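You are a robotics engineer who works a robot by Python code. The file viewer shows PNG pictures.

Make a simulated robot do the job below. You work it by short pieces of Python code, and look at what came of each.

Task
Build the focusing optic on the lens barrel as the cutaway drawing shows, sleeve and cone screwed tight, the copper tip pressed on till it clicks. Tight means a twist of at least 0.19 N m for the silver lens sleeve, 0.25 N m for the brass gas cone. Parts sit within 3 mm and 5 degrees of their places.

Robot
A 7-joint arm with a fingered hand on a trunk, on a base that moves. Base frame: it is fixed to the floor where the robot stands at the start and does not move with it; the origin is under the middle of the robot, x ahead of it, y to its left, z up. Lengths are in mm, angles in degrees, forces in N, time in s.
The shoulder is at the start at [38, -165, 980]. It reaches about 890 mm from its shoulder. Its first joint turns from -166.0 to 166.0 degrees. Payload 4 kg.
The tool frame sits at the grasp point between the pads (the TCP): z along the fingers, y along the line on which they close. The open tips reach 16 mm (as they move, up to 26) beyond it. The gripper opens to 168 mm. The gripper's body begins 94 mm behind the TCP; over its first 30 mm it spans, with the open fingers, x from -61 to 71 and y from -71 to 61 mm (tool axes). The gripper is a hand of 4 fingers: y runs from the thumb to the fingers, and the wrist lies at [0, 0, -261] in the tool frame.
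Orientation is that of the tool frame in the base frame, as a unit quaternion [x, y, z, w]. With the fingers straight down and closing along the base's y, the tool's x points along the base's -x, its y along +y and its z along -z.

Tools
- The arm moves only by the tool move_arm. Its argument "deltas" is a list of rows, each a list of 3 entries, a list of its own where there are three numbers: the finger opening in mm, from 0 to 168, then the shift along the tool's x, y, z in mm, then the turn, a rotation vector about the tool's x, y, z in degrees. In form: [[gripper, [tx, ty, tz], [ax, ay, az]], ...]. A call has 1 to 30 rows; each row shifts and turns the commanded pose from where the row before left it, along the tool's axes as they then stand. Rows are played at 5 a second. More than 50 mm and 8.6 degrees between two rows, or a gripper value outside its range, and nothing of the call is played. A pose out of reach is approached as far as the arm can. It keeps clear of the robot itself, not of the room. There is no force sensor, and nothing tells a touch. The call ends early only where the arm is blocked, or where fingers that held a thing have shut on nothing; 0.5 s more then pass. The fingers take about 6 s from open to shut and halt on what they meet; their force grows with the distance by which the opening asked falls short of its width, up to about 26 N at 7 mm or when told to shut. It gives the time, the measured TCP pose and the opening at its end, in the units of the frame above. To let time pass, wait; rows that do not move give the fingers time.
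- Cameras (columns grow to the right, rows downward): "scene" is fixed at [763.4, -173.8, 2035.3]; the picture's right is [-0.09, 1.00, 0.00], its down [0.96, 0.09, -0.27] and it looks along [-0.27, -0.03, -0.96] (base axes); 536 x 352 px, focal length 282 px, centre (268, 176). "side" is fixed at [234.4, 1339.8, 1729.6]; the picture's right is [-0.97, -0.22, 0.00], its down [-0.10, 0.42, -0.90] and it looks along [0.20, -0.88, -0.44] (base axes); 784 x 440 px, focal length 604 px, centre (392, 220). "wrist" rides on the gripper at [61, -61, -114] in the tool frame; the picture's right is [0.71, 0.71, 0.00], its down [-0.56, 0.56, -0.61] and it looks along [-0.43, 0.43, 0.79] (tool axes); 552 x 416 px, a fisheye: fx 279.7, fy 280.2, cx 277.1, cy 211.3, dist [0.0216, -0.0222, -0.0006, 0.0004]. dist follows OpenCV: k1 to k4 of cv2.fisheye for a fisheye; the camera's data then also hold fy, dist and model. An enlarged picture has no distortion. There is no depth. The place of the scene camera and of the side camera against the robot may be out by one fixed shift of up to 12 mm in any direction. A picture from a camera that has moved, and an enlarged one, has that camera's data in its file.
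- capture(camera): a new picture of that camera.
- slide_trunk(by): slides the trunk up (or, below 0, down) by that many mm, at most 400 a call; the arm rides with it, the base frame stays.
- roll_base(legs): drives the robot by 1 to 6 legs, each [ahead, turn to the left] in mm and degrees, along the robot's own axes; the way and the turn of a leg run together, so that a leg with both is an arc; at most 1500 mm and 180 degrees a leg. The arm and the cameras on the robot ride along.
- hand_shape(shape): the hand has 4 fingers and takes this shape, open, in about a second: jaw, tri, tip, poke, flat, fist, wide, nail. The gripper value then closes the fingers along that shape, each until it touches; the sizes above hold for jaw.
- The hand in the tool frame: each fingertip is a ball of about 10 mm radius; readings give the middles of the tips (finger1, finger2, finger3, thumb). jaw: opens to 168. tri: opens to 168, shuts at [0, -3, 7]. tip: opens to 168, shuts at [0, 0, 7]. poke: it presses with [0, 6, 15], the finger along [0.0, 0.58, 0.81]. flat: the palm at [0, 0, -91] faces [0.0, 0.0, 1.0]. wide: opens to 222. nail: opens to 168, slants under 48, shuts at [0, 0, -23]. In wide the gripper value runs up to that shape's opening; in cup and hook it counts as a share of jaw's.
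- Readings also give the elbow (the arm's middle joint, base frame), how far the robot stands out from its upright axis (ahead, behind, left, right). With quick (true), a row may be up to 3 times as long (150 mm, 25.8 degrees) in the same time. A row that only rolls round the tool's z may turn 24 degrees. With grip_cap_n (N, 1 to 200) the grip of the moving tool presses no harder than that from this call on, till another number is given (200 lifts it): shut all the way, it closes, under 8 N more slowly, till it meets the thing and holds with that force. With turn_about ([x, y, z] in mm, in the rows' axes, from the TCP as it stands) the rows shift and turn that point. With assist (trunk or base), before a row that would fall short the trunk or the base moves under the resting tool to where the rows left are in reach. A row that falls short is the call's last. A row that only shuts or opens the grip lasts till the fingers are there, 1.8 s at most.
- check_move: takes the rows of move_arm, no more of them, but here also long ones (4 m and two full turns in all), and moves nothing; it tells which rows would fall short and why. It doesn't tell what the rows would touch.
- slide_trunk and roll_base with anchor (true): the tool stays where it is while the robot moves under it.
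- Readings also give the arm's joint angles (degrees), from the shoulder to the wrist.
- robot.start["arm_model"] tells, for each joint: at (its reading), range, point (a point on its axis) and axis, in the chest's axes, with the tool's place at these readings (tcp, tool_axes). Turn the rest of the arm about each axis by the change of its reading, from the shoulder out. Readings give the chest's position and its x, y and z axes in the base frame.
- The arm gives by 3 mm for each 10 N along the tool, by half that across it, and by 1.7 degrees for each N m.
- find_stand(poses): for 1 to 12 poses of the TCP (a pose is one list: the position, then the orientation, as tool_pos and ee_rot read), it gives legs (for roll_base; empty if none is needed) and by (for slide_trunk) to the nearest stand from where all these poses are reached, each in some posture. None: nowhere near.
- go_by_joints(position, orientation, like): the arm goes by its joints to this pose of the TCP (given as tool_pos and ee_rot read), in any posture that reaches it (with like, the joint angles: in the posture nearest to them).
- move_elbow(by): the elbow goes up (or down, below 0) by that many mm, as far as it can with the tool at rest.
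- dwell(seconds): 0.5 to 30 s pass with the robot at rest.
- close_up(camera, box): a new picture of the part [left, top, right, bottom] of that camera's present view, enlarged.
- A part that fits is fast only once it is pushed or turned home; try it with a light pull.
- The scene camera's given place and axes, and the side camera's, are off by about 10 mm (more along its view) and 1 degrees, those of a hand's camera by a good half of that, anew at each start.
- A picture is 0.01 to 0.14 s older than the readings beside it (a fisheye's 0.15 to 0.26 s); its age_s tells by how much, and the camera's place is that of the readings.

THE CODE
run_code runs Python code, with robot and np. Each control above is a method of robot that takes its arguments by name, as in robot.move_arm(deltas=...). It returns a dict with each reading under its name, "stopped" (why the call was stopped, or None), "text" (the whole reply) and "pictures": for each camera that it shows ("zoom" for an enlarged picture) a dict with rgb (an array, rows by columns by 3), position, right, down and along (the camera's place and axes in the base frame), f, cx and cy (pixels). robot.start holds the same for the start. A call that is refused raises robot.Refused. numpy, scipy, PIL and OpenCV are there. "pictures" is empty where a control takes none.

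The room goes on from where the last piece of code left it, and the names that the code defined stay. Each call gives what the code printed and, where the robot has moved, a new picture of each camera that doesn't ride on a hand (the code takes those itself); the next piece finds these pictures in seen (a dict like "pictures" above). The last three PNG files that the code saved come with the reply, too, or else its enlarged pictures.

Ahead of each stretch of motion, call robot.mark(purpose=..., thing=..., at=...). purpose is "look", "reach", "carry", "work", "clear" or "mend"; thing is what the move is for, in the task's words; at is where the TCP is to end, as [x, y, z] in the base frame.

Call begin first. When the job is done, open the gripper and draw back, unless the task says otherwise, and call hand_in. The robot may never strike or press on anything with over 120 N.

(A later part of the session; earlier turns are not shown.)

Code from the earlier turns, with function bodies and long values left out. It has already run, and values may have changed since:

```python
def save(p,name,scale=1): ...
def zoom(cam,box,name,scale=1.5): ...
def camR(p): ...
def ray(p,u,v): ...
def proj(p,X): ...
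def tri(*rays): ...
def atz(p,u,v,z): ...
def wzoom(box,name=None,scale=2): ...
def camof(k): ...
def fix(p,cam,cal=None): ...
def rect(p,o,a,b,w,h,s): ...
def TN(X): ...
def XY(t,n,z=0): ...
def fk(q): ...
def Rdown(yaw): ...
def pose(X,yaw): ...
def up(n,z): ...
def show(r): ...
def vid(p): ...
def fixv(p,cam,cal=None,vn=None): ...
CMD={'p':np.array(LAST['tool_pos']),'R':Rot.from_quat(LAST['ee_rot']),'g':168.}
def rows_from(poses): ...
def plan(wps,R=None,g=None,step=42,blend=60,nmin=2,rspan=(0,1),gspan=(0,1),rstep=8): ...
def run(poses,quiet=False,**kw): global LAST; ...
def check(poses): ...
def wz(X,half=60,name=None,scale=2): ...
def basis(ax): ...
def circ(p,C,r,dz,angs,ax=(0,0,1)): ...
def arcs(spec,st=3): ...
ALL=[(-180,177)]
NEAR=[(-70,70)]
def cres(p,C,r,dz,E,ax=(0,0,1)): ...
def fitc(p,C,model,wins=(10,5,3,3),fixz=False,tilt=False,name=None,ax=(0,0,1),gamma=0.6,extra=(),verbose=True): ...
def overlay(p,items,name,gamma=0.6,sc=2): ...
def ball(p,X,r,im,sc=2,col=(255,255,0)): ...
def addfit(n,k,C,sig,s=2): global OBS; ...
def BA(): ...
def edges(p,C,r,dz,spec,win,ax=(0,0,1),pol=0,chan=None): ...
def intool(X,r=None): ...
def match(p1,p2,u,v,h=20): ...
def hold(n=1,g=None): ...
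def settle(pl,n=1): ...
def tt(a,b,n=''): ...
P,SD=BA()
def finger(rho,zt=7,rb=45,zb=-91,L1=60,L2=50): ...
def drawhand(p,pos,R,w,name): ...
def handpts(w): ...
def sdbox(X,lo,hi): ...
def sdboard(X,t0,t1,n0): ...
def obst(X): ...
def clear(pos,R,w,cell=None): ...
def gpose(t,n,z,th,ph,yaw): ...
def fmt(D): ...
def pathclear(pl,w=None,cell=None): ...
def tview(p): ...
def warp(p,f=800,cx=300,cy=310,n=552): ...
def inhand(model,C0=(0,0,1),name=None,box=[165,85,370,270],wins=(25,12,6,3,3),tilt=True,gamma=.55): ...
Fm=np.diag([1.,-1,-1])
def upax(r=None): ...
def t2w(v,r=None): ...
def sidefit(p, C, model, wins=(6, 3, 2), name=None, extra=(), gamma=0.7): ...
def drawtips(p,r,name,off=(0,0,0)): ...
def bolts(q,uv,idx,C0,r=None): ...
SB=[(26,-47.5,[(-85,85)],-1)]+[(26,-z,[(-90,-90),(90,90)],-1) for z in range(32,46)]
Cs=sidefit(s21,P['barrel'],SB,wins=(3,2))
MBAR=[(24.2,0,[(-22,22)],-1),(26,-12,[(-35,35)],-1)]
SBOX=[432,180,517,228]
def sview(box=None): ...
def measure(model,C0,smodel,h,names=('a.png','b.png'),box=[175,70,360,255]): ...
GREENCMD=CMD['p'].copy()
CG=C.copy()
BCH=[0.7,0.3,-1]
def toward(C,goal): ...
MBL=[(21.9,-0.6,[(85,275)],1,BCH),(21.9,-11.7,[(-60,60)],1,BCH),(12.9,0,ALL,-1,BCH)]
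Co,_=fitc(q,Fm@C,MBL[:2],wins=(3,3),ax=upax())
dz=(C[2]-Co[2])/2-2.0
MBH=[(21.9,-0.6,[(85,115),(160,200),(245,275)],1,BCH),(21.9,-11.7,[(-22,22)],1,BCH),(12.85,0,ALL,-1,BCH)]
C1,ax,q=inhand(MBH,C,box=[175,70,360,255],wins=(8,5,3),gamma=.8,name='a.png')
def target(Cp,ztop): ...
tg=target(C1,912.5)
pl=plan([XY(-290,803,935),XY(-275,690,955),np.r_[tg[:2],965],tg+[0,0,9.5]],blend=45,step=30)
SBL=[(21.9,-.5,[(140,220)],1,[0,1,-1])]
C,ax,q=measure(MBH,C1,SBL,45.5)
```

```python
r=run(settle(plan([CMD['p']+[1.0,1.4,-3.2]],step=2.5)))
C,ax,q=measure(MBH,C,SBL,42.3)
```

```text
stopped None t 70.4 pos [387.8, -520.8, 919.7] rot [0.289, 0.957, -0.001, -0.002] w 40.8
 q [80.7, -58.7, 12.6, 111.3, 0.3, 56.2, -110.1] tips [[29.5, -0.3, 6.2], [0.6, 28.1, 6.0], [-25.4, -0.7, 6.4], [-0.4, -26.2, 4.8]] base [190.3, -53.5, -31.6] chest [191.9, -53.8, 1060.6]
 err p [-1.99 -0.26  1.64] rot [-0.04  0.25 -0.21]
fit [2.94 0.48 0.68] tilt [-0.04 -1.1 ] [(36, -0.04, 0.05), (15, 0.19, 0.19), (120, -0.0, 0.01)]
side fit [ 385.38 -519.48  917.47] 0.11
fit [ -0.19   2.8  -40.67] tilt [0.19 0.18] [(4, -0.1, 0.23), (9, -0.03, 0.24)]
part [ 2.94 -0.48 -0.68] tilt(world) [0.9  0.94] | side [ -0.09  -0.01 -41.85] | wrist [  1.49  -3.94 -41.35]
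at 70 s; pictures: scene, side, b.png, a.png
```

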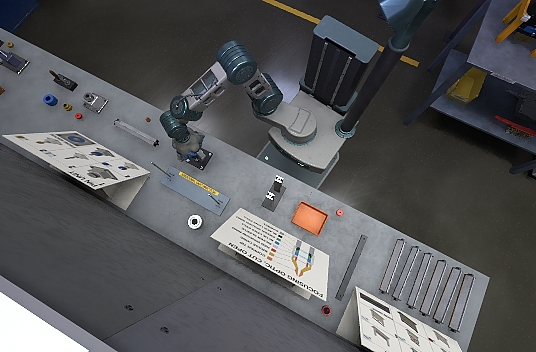

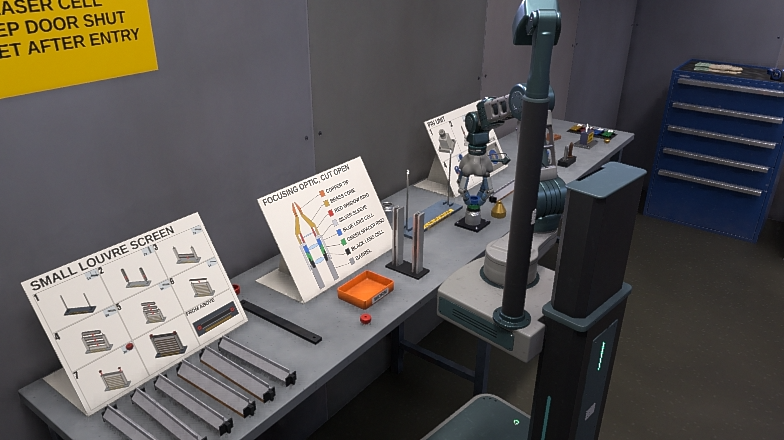

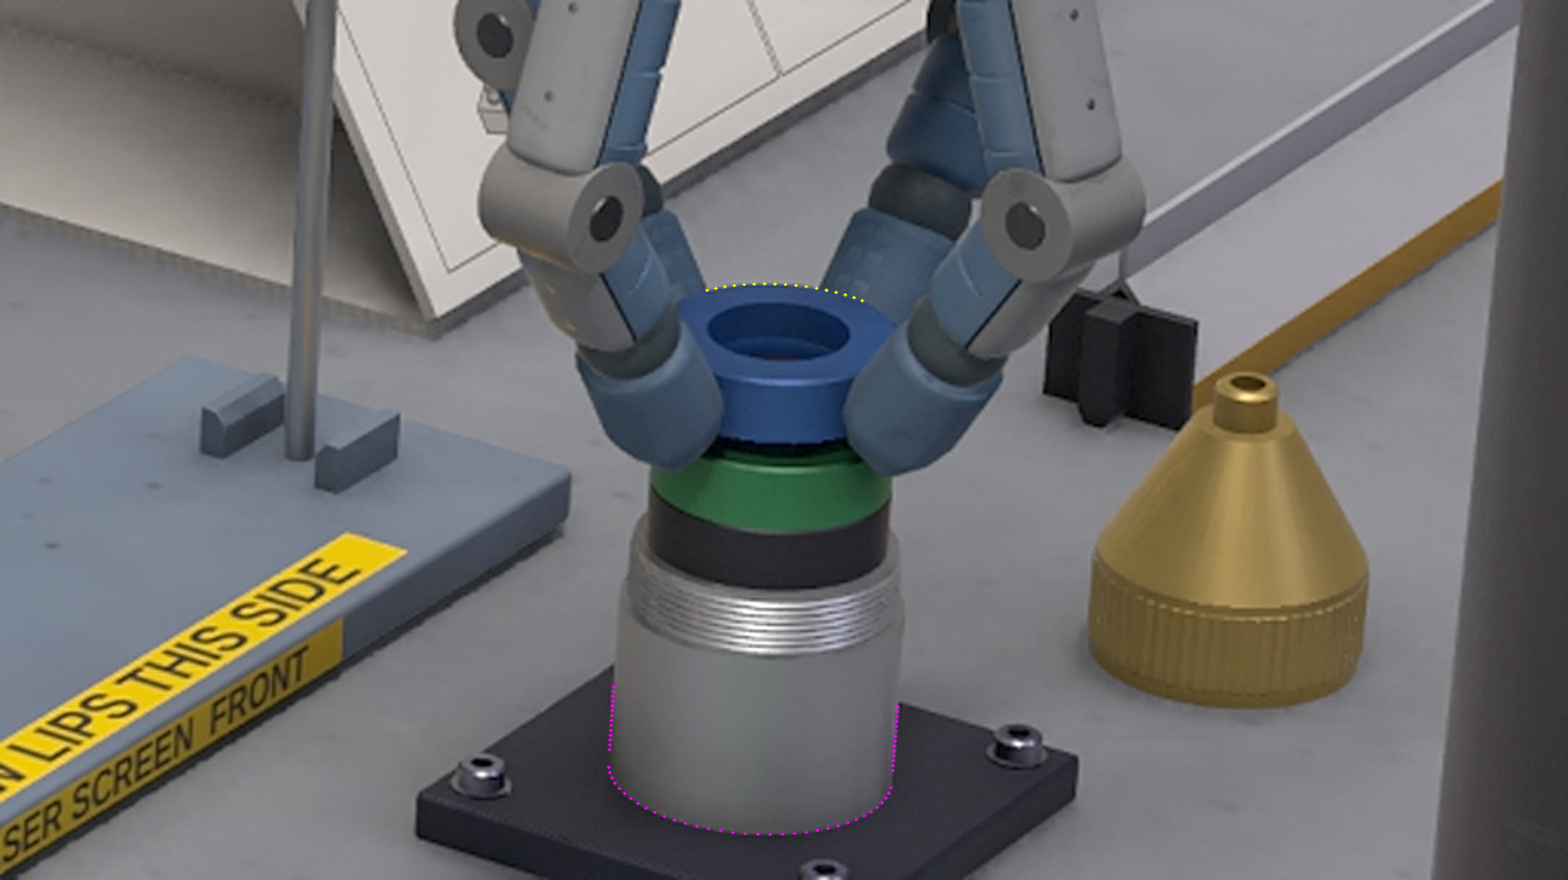

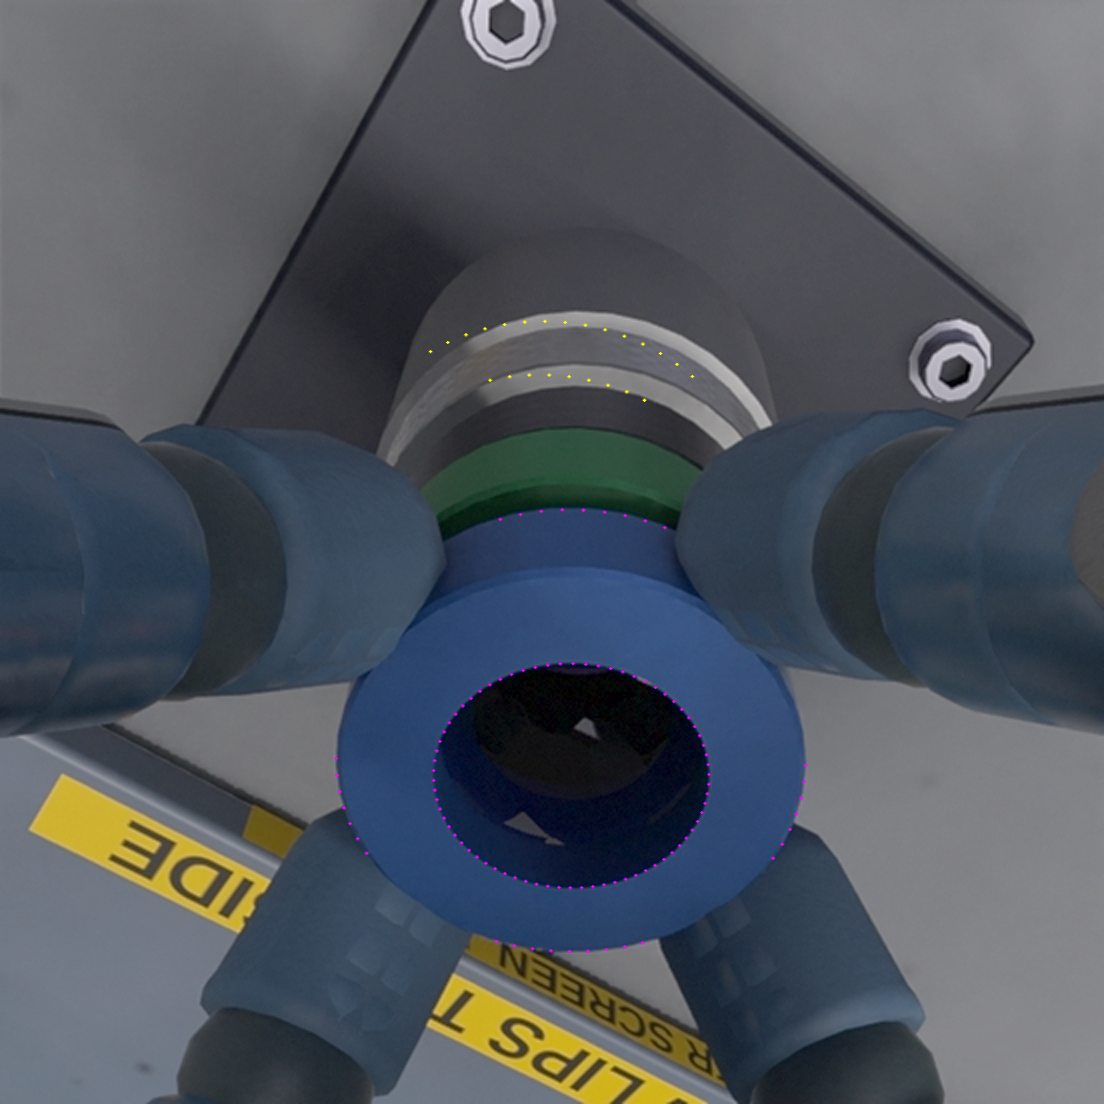

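```python
def measure(model,C0,smodel,h,names=('a.png','b.png'),box=[175,70,360,255]):
    C,ax,q=inhand(model,C0,box=box,wins=(8,5,3),gamma=.8)
    s=sview(); Cp=sidefit(s,Cs+[0,0,h],smodel,wins=(9,4,2),name=names[1],extra=[(Cs,(0,0,1),SB)])
    zb=-C[2]-(Cp[2]-Cs[2])+0.5
    Cb3,_=fitc(q,[C[0],-C[1],zb],MBAR,ax=upax(),wins=(9,5,3,2),fixz=True,name=names[0],gamma=.65,extra=[(Fm@C,ax,model)])
    print('part',C,'tilt(world)',np.degrees(t2w(ax/np.linalg.norm(ax))[:2]),'| side',Cs-Cp,'| wrist',t2w(Cb3-Fm@C)-[-0.36,0.24,0])
    return C,ax,q
C,ax,q=measure(MBH,C,SBL,42.3,names=('a.png',None))
```

```text
fit [2.94 0.48 0.69] tilt [-0.06 -1.1 ] [(36, -0.04, 0.06), (15, 0.19, 0.19), (120, -0.01, 0.02)]
side fit [ 385.49 -519.47  917.45] 0.09
fit [  3.35   0.73 -40.65] tilt [0.19 0.18] [(15, -0.02, 0.02), (24, 0.01, 0.01)]
part [ 2.94 -0.48 -0.69] tilt(world) [0.91 0.93] | side [ -0.2   -0.02 -41.84] | wrist [ -0.3   -0.26 -41.34]
at 70 s; pictures: a.png
```

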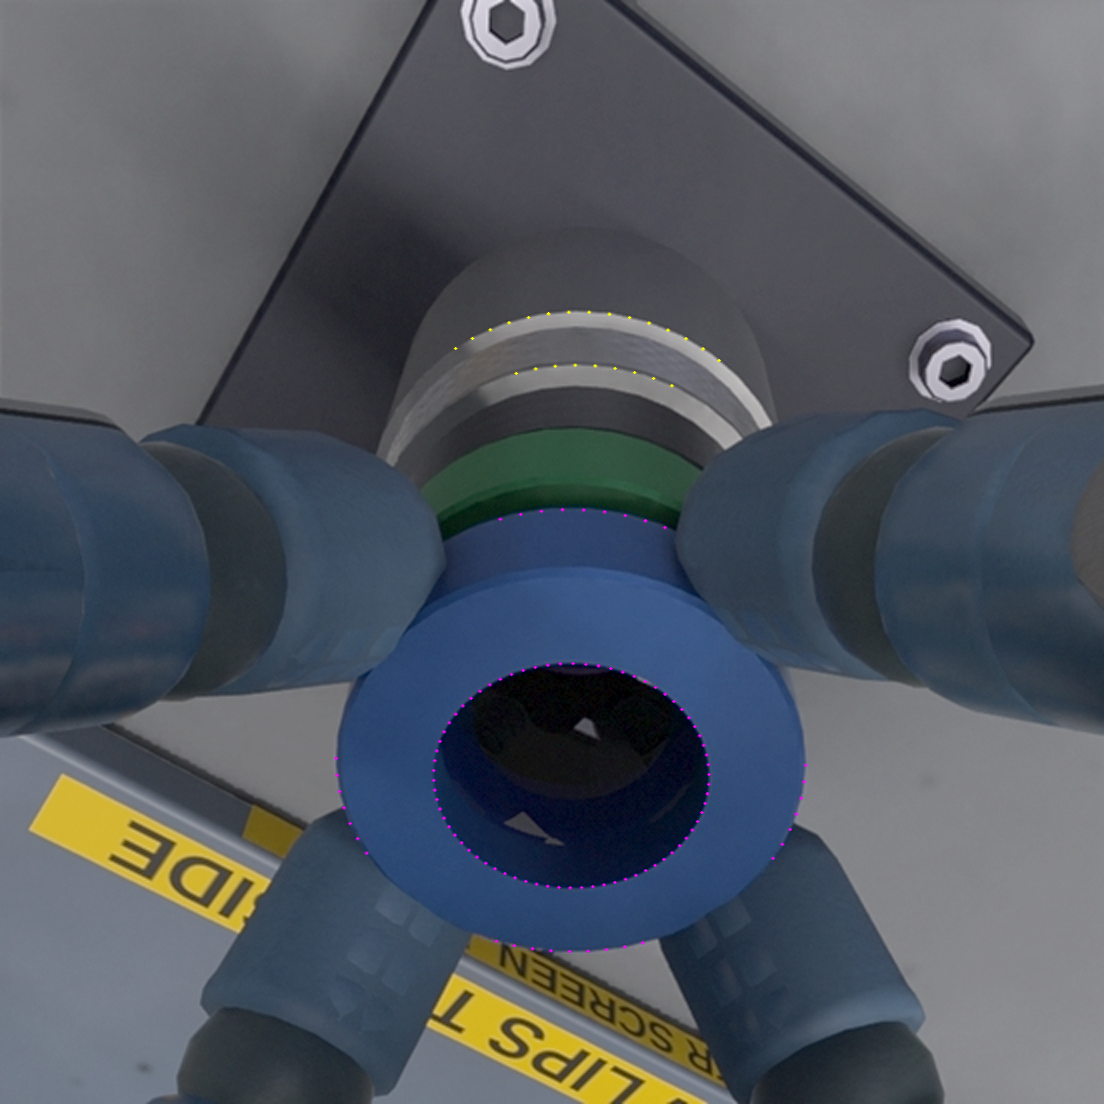

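```python
r=run(settle(plan([CMD['p']+[0,0,-6.1]],step=2.6)))
C,ax,q=measure(MBH,C,SBL,37)
```

```text
stopped None t 71.9 pos [389.0, -519.5, 912.6] rot [0.289, 0.957, -0.001, -0.002] w 41.3
 q [80.7, -58.8, 13.1, 111.8, 0.2, 55.2, -110.0] tips [[29.5, -0.3, 6.2], [0.6, 28.1, 6.0], [-25.4, -0.7, 6.4], [0.6, -27.6, 4.1]] base [190.3, -53.5, -31.6] chest [191.9, -53.6, 1060.6]
 err p [-0.79  1.04  0.64] rot [-0.04  0.25 -0.21]
fit [2.96 0.65 0.87] tilt [-0.21 -0.73] [(35, -0.05, 0.05), (15, 0.12, 0.12), (120, -0.01, 0.02)]
side fit [ 386.17 -519.42  911.53] 0.13
fit [  3.63   1.88 -34.55] tilt [0.19 0.18] [(15, -0.01, 0.01), (24, -0.0, 0.01)]
part [ 2.96 -0.65 -0.87] tilt(world) [0.83 0.54] | side [ -0.89  -0.07 -35.92] | wrist [ -1.03  -0.92 -35.41]
at 72 s; pictures: scene, side, b.png, a.png
```

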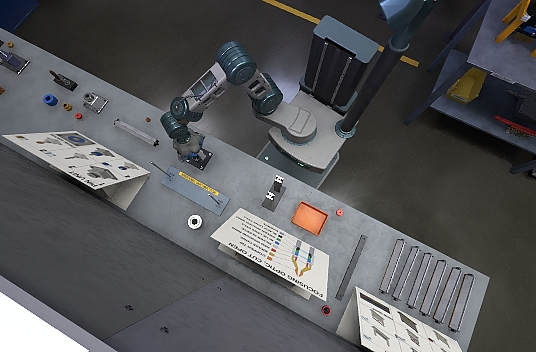

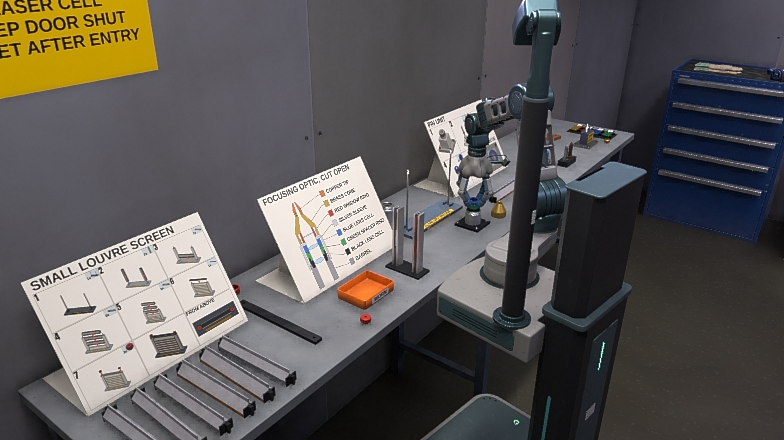

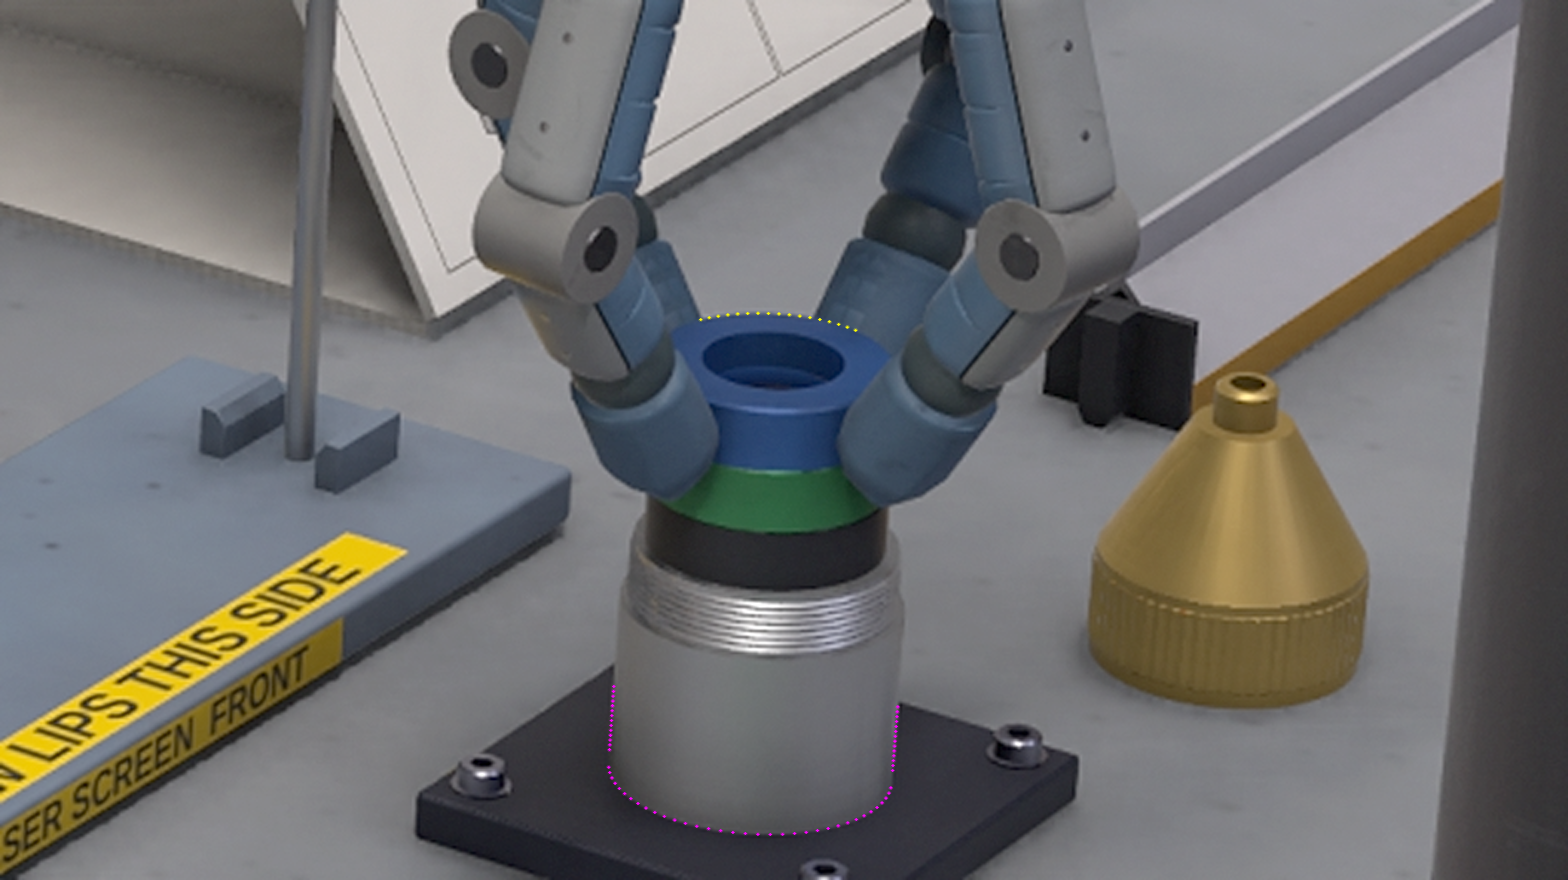

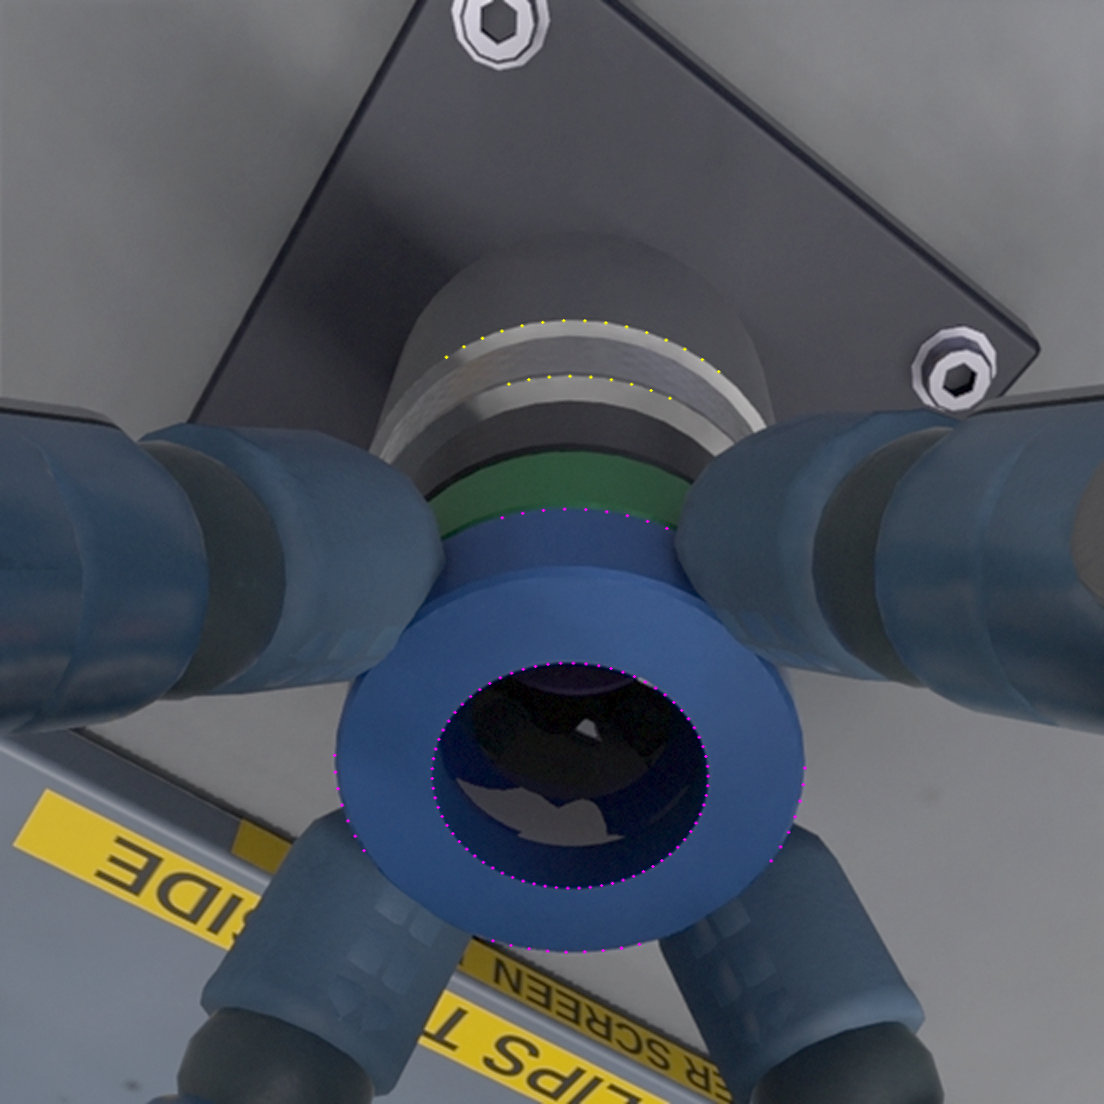

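```python
r=run([(CMD['p']+[-1.0,-0.9,0.2],CMD['R'],CMD['g'])],quiet=True)
robot.mark(purpose='clear',thing='blue lens cell',at=[387,-520,950])
r=run(hold(1,g=60),quiet=True)
Sl=np.r_[P['sleeve'][:2]+[1.2,-0.5],862.5]
pl=plan([CMD['p']+[0,0,45],XY(-272,690,955),XY(-255,805,950),Sl+[0,0,85],Sl+[0,0,36]],g=74,blend=40,step=34); pathclear(pl); check(pl)
robot.mark(purpose='reach',thing='silver sleeve',at=Sl.round().tolist())
r=run(settle(pl))
def wview(box=[175,70,360,255]):
    z,_=wzoom(box); p=tview(z); q=dict(p); q['position']=Fm@p['position']; q['right'],q['down'],q['along']=(Fm@camR(p)).T; return q
q=wview()
MS=[(13,-8,ALL,1),(28.75,-11,[(90,270)],0),(17.25,-8,[(120,240)],0),(20.7,-.3,ALL,0),(28.75,-58,NEAR,0)]
C,ax=fitc(q,[0.8,0,-22],MS[:1],wins=(16,8,4,3),ax=upax()); overlay(q,[(C,ax,MS)],'a.png',gamma=.9)
zoom('side',SBOX,'b.png',2);
```

```text
err p [0.11 1.94 0.44] rot [ 0.03  0.11 -0.21]
 err p [-0.89  3.04 -0.66] rot [-0.04  0.25 -0.21]
{'table': 63.7, 'plate': 244.0, 'post2': 235.9, 'post1': 278.0, 'tray': 341.7, 'board': 70.0, 'louvre': 612.9, 'wall': 33.4, 'rod1': 36.2, 'rod2': 29.8}
14 every row is in reach
fingertips at the last pose, as now bent (base frame): [[642.0, -465.0, 892.0], [697.0, -454.0, 892.0], [709.0, -509.0, 892.0], [654.0, -520.0, 891.0]]
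stopped None t 76.9 pos [675.4, -487.0, 896.5] rot [0.288, 0.958, -0.001, -0.002] w 73.4
 q [49.4, -50.6, 39.6, 73.8, 0.3, 66.8, -87.0] tips [[46.6, 0.1, 6.1], [-0.2, 46.4, 7.9], [-45.7, 0.4, 6.6], [0.5, -46.2, 7.4]] base [190.3, -53.5, -31.6] chest [191.7, -54.9, 1061.3]
 err p [-1.14  0.82 -2.  ] rot [-0.04  0.25 -0.06]
fit [  1.08  -0.3  -27.32] tilt [0.19 0.18] [(120, -0.0, 0.01)]
at 77 s; pictures: scene, side, a.png, b.png
```

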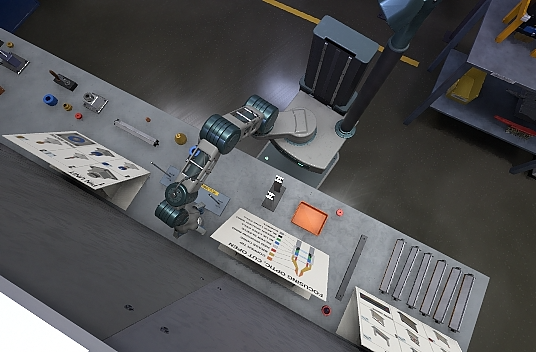

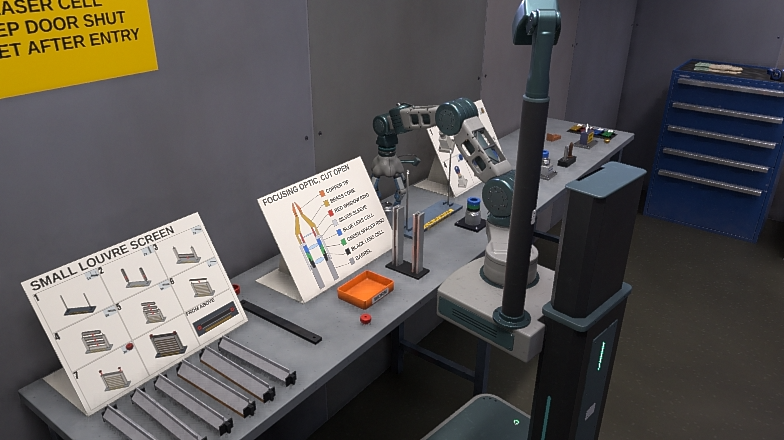

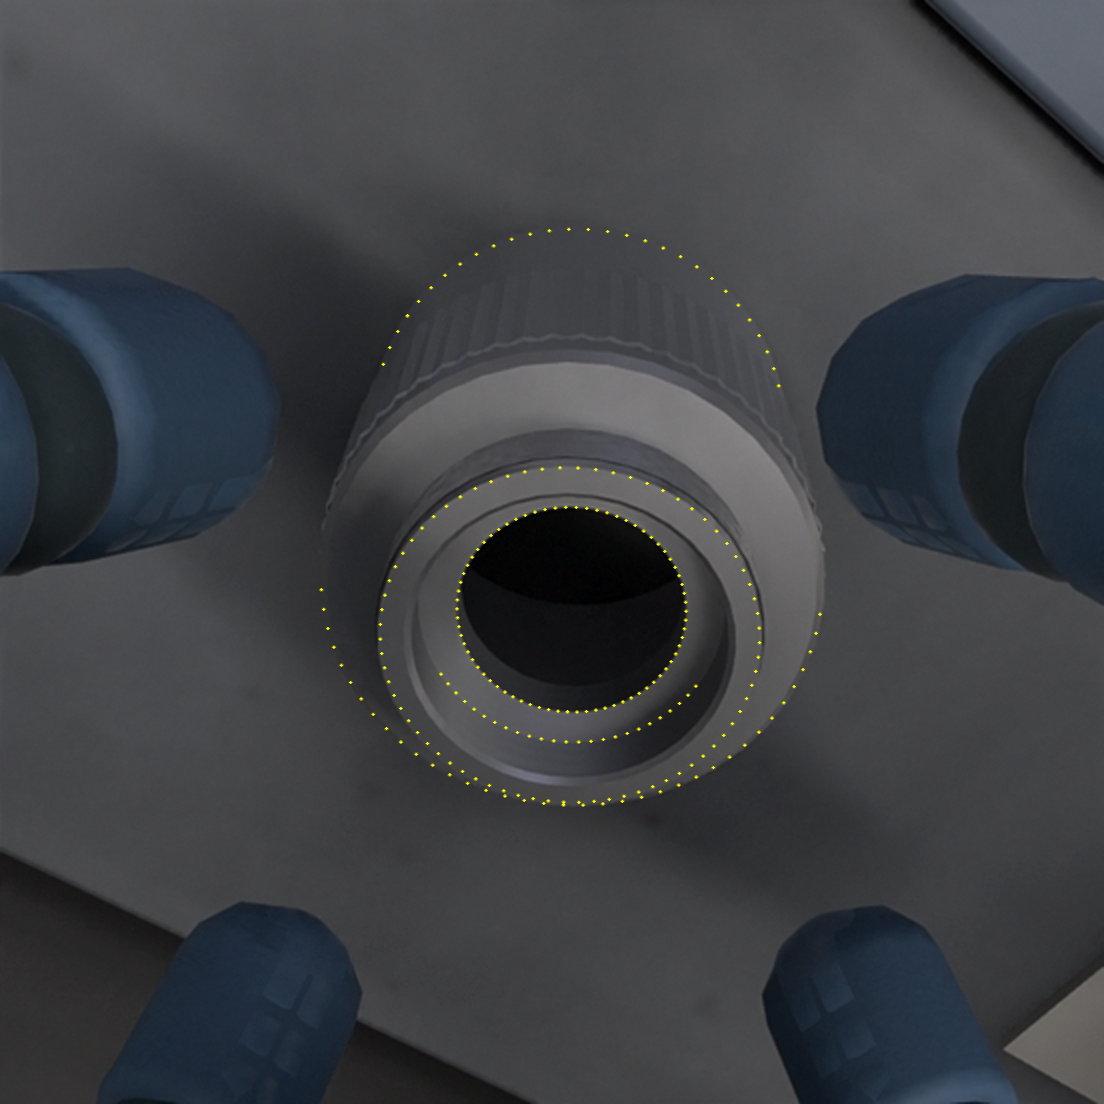

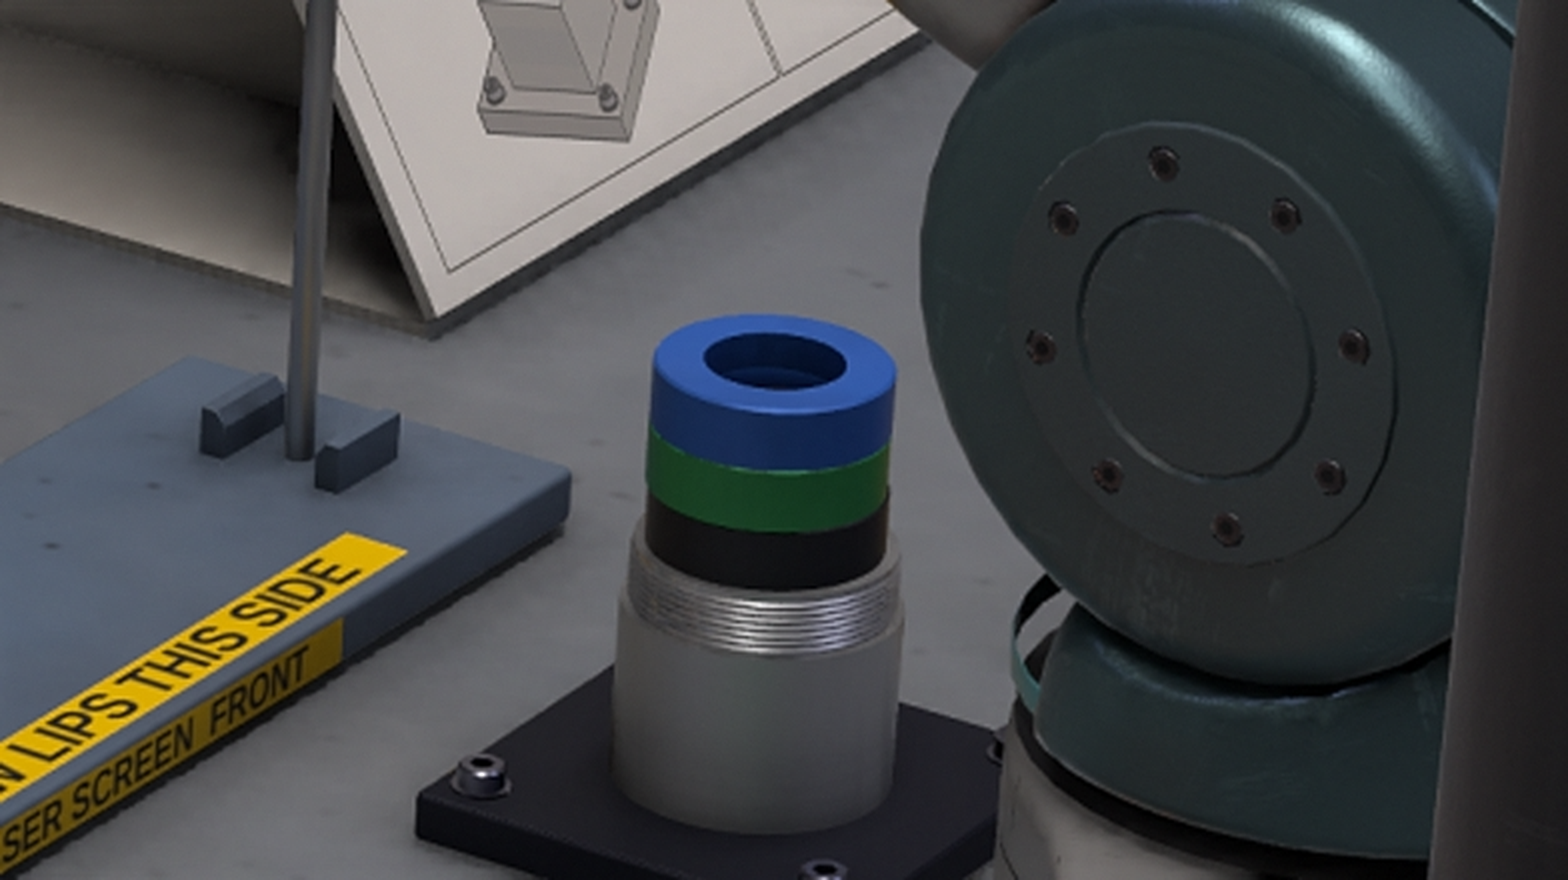

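```python
r=run(plan([CMD['p']+[-0.8,0,-37.5]],g=68,step=14))
MS=[(12.83,-8,ALL,1),(28.75,-11,[(90,110),(250,270)],0),(17.25,-8,[(120,240)],0),(20.8,-.3,[(100,260)],0),(27.75,-10,[(-25,25)],-1)]
C,ax,q=inhand(MS[:1],(0.9,0,-13),box=[175,90,360,275],wins=(16,8,5,3),gamma=.8); print(C)
assert -16<C[2]<-9
r=run(hold(2,g=47))
robot.mark(purpose='carry',thing='silver sleeve',at=[387,-520,921])
C,ax,q=inhand(MS[:1],C,box=[175,90,360,275],wins=(16,8,5,3),gamma=.8); print(C)
r=run(plan([CMD['p']+[0,0,16]],step=8),quiet=True)
C1,ax,q=inhand(MS[:1],C,box=[175,90,360,275],wins=(8,5,3),gamma=.8); print(C1)
C1,ax,q=inhand(MS,C1,box=[175,90,360,275],wins=(3,),gamma=.8,name='a.png'); print(C1)
```

```text
stopped None t 78.3 pos [675.7, -486.4, 858.9] rot [0.288, 0.958, 0.0, -0.001] w 69.0
 q [50.0, -51.3, 42.8, 76.4, 0.2, 60.9, -86.8] tips [[44.0, -0.1, 7.1], [0.0, 43.3, 5.5], [-43.2, -0.6, 6.3], [0.0, -43.7, 6.9]] base [190.3, -53.5, -31.6] chest [191.4, -54.8, 1061.3]
 err p [-0.04  1.42 -2.1 ] rot [ 0.03  0.11 -0.06]
fit [ 1.42  0.46 18.92] tilt [-0.11 -0.17] [(119, 0.0, 0.02)]
[  1.42  -0.46 -18.92]
Traceback (most recent call last):
  File "code63", line 5, in <module>
    assert -16<C[2]<-9
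           ^^^^^^^^^^^
AssertionError
at 78 s; pictures: scene, side, 207_zoom.png
```

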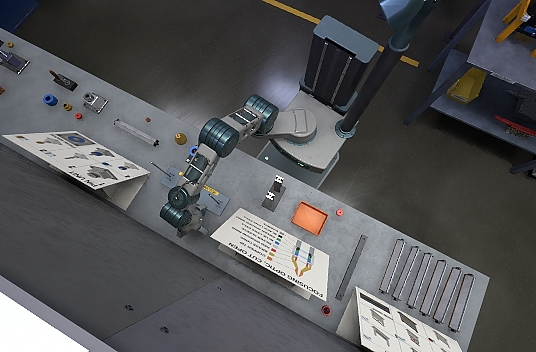

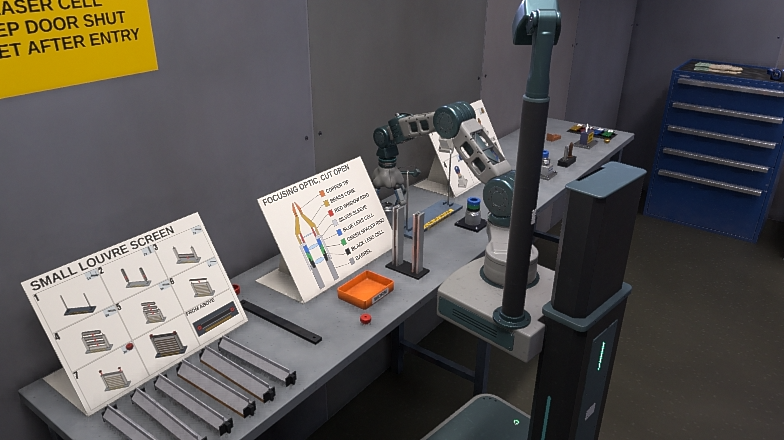

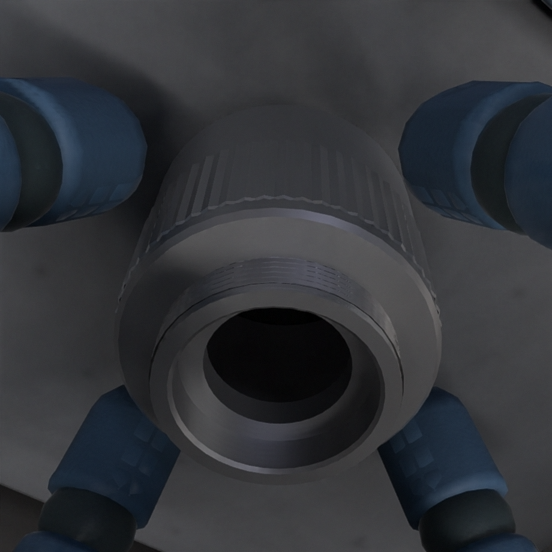

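```python
r=run(hold(2,g=47))
robot.mark(purpose='carry',thing='silver sleeve',at=[387,-520,916])
C,ax,q=inhand(MS[:1],C,box=[175,90,360,275],wins=(16,8,5,3),gamma=.8); print(C)
r=run(plan([CMD['p']+[0,0,16]],step=8),quiet=True)
C1,ax,q=inhand(MS[:1],C,box=[175,90,360,275],wins=(8,5,3),gamma=.8); print(C1)
C1,ax,q=inhand(MS,C1,box=[175,90,360,275],wins=(3,),gamma=.8,name='a.png'); print(C1)
```

```text
stopped None t 79.5 pos [675.7, -486.6, 858.6] rot [0.29, 0.957, -0.001, -0.002] w 55.0
 q [50.0, -51.3, 42.9, 76.4, 0.2, 60.9, -86.8] tips [[34.8, -0.2, 6.1], [0.4, 35.2, 6.2], [-34.9, -0.1, 6.2], [-0.1, -33.7, 4.8]] base [190.3, -53.5, -31.6] chest [191.5, -54.9, 1061.3]
 err p [-0.04  1.22 -2.4 ] rot [-0.04  0.25 -0.32]
fit [ 1.05  0.31 20.13] tilt [-0.23 -0.77] [(120, 0.0, 0.02)]
[  1.05  -0.31 -20.13]
 err p [-1.24  1.12 -0.1 ] rot [-0.04  0.25 -0.32]
fit [ 1.08  0.31 20.22] tilt [-0.22 -0.79] [(120, -0.0, 0.02)]
[  1.08  -0.31 -20.22]
fit [ 1.02  0.25 20.17] tilt [-0.33 -0.88] [(120, 0.0, 0.03), (14, -0.21, 0.22), (29, -0.1, 0.11), (51, 0.06, 0.08), (9, -0.05, 0.05)]
[  1.02  -0.25 -20.17]
at 81 s; pictures: scene, side, a.png
```

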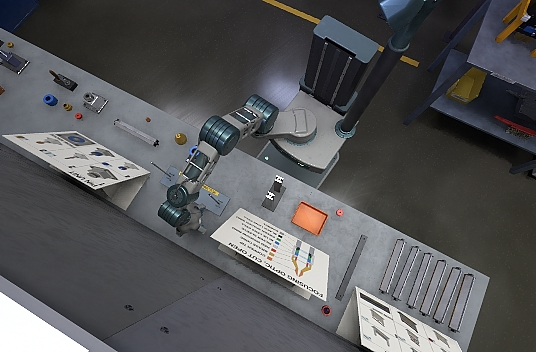

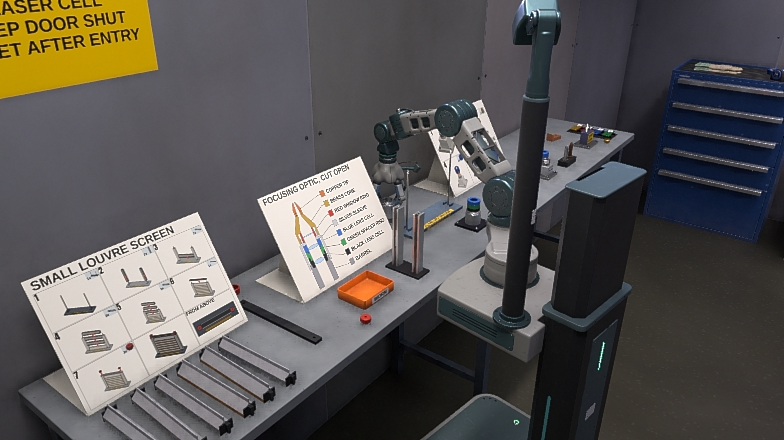

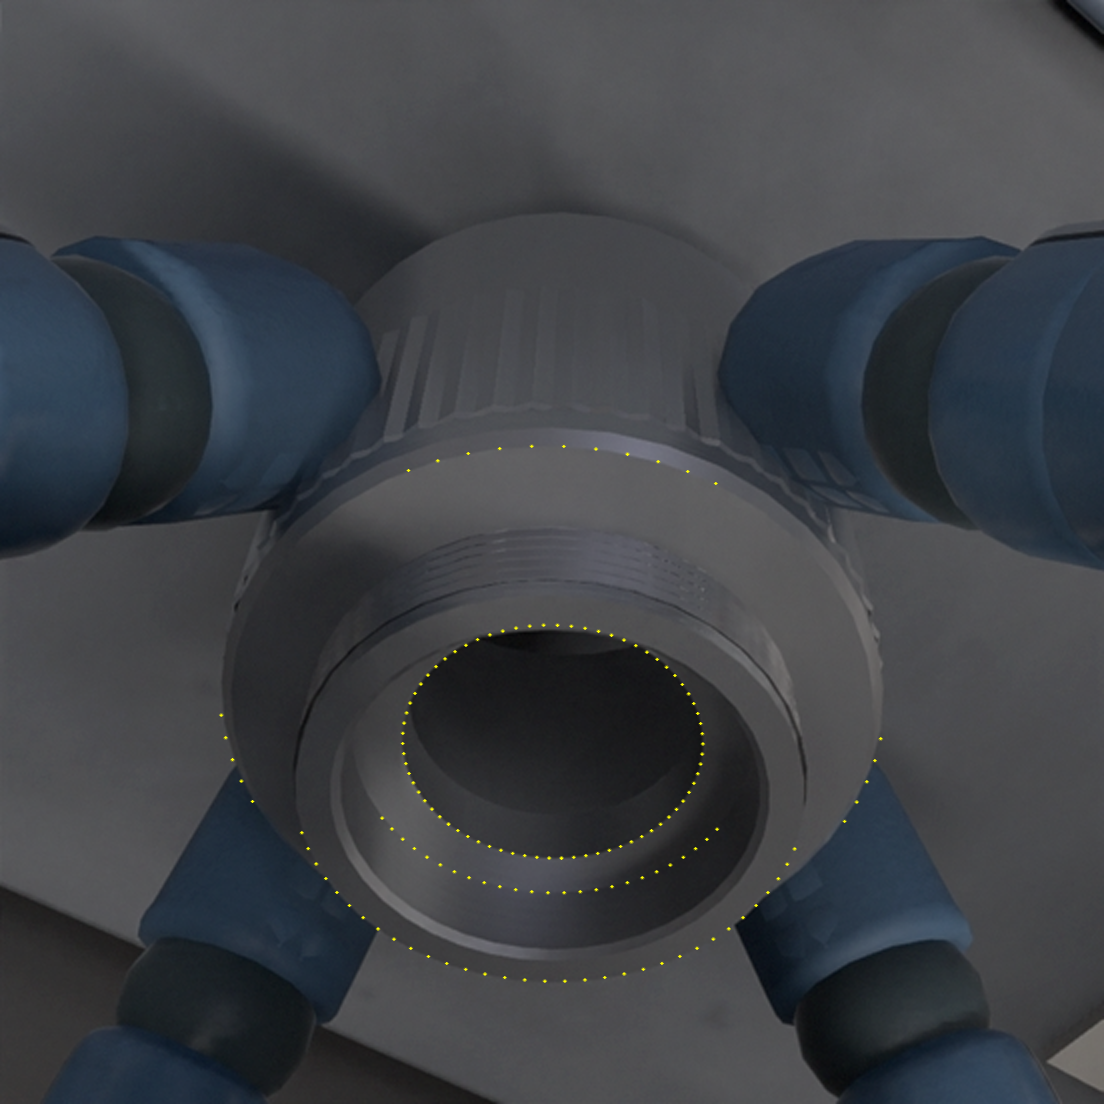

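```python
tg=target(C1,926.5); print(tg)
pl=plan([np.r_[CMD['p'][:2],925],XY(-255,805,950),XY(-272,690,985),np.r_[tg[:2],1000],tg+[0,0,52]],blend=40,step=30); pathclear(pl,w=56)
r=run(settle(pl,2))
C,ax,q=inhand(MS,C1,box=[175,70,370,275],wins=(5,3),gamma=.8); print(C)
overlay(q,[(Fm@C,ax,MS+[(28.75,-58,NEAR)]),(Fm@C-upax()*102,upax(),[(24.2,0,NEAR),(26,-12,NEAR),(21.9,12,NEAR),(21.9,24,NEAR)])],'a.png',gamma=.8)
SBOX=[428,172,524,226]
s=sview(); overlay(s,[(Cs+[0,0,102],(0,0,1),[(28.75,-58,[(-90,90)]),(20.8,0,ALL)])],'b.png',gamma=.8)
```

```text
[ 386.9  -521.01  906.33]
{'table': 53.6, 'plate': 241.5, 'post2': 239.1, 'post1': 280.4, 'tray': 341.7, 'board': 77.9, 'louvre': 618.2, 'wall': 38.9, 'rod1': 40.2, 'rod2': 32.2}
stopped None t 84.2 pos [387.0, -520.4, 957.5] rot [0.289, 0.957, -0.001, -0.002] w 54.5
 q [80.7, -58.5, 9.0, 107.6, 0.4, 63.5, -110.4] tips [[34.8, -0.2, 6.1], [0.4, 35.2, 6.2], [-34.9, -0.1, 6.2], [-0.1, -33.7, 4.8]] base [190.3, -53.5, -31.6] chest [191.4, -54.5, 1061.8]
 err p [ 0.1   0.61 -0.83] rot [-0.04  0.25 -0.21]
fit [ 1.08  0.35 20.1 ] tilt [-0.12 -0.72] [(112, 0.02, 0.02), (14, -0.19, 0.19), (40, -0.09, 0.09), (52, 0.05, 0.06), (11, -0.12, 0.12)]
[  1.08  -0.35 -20.1 ]
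at 84 s; pictures: scene, side, a.png, b.png
```

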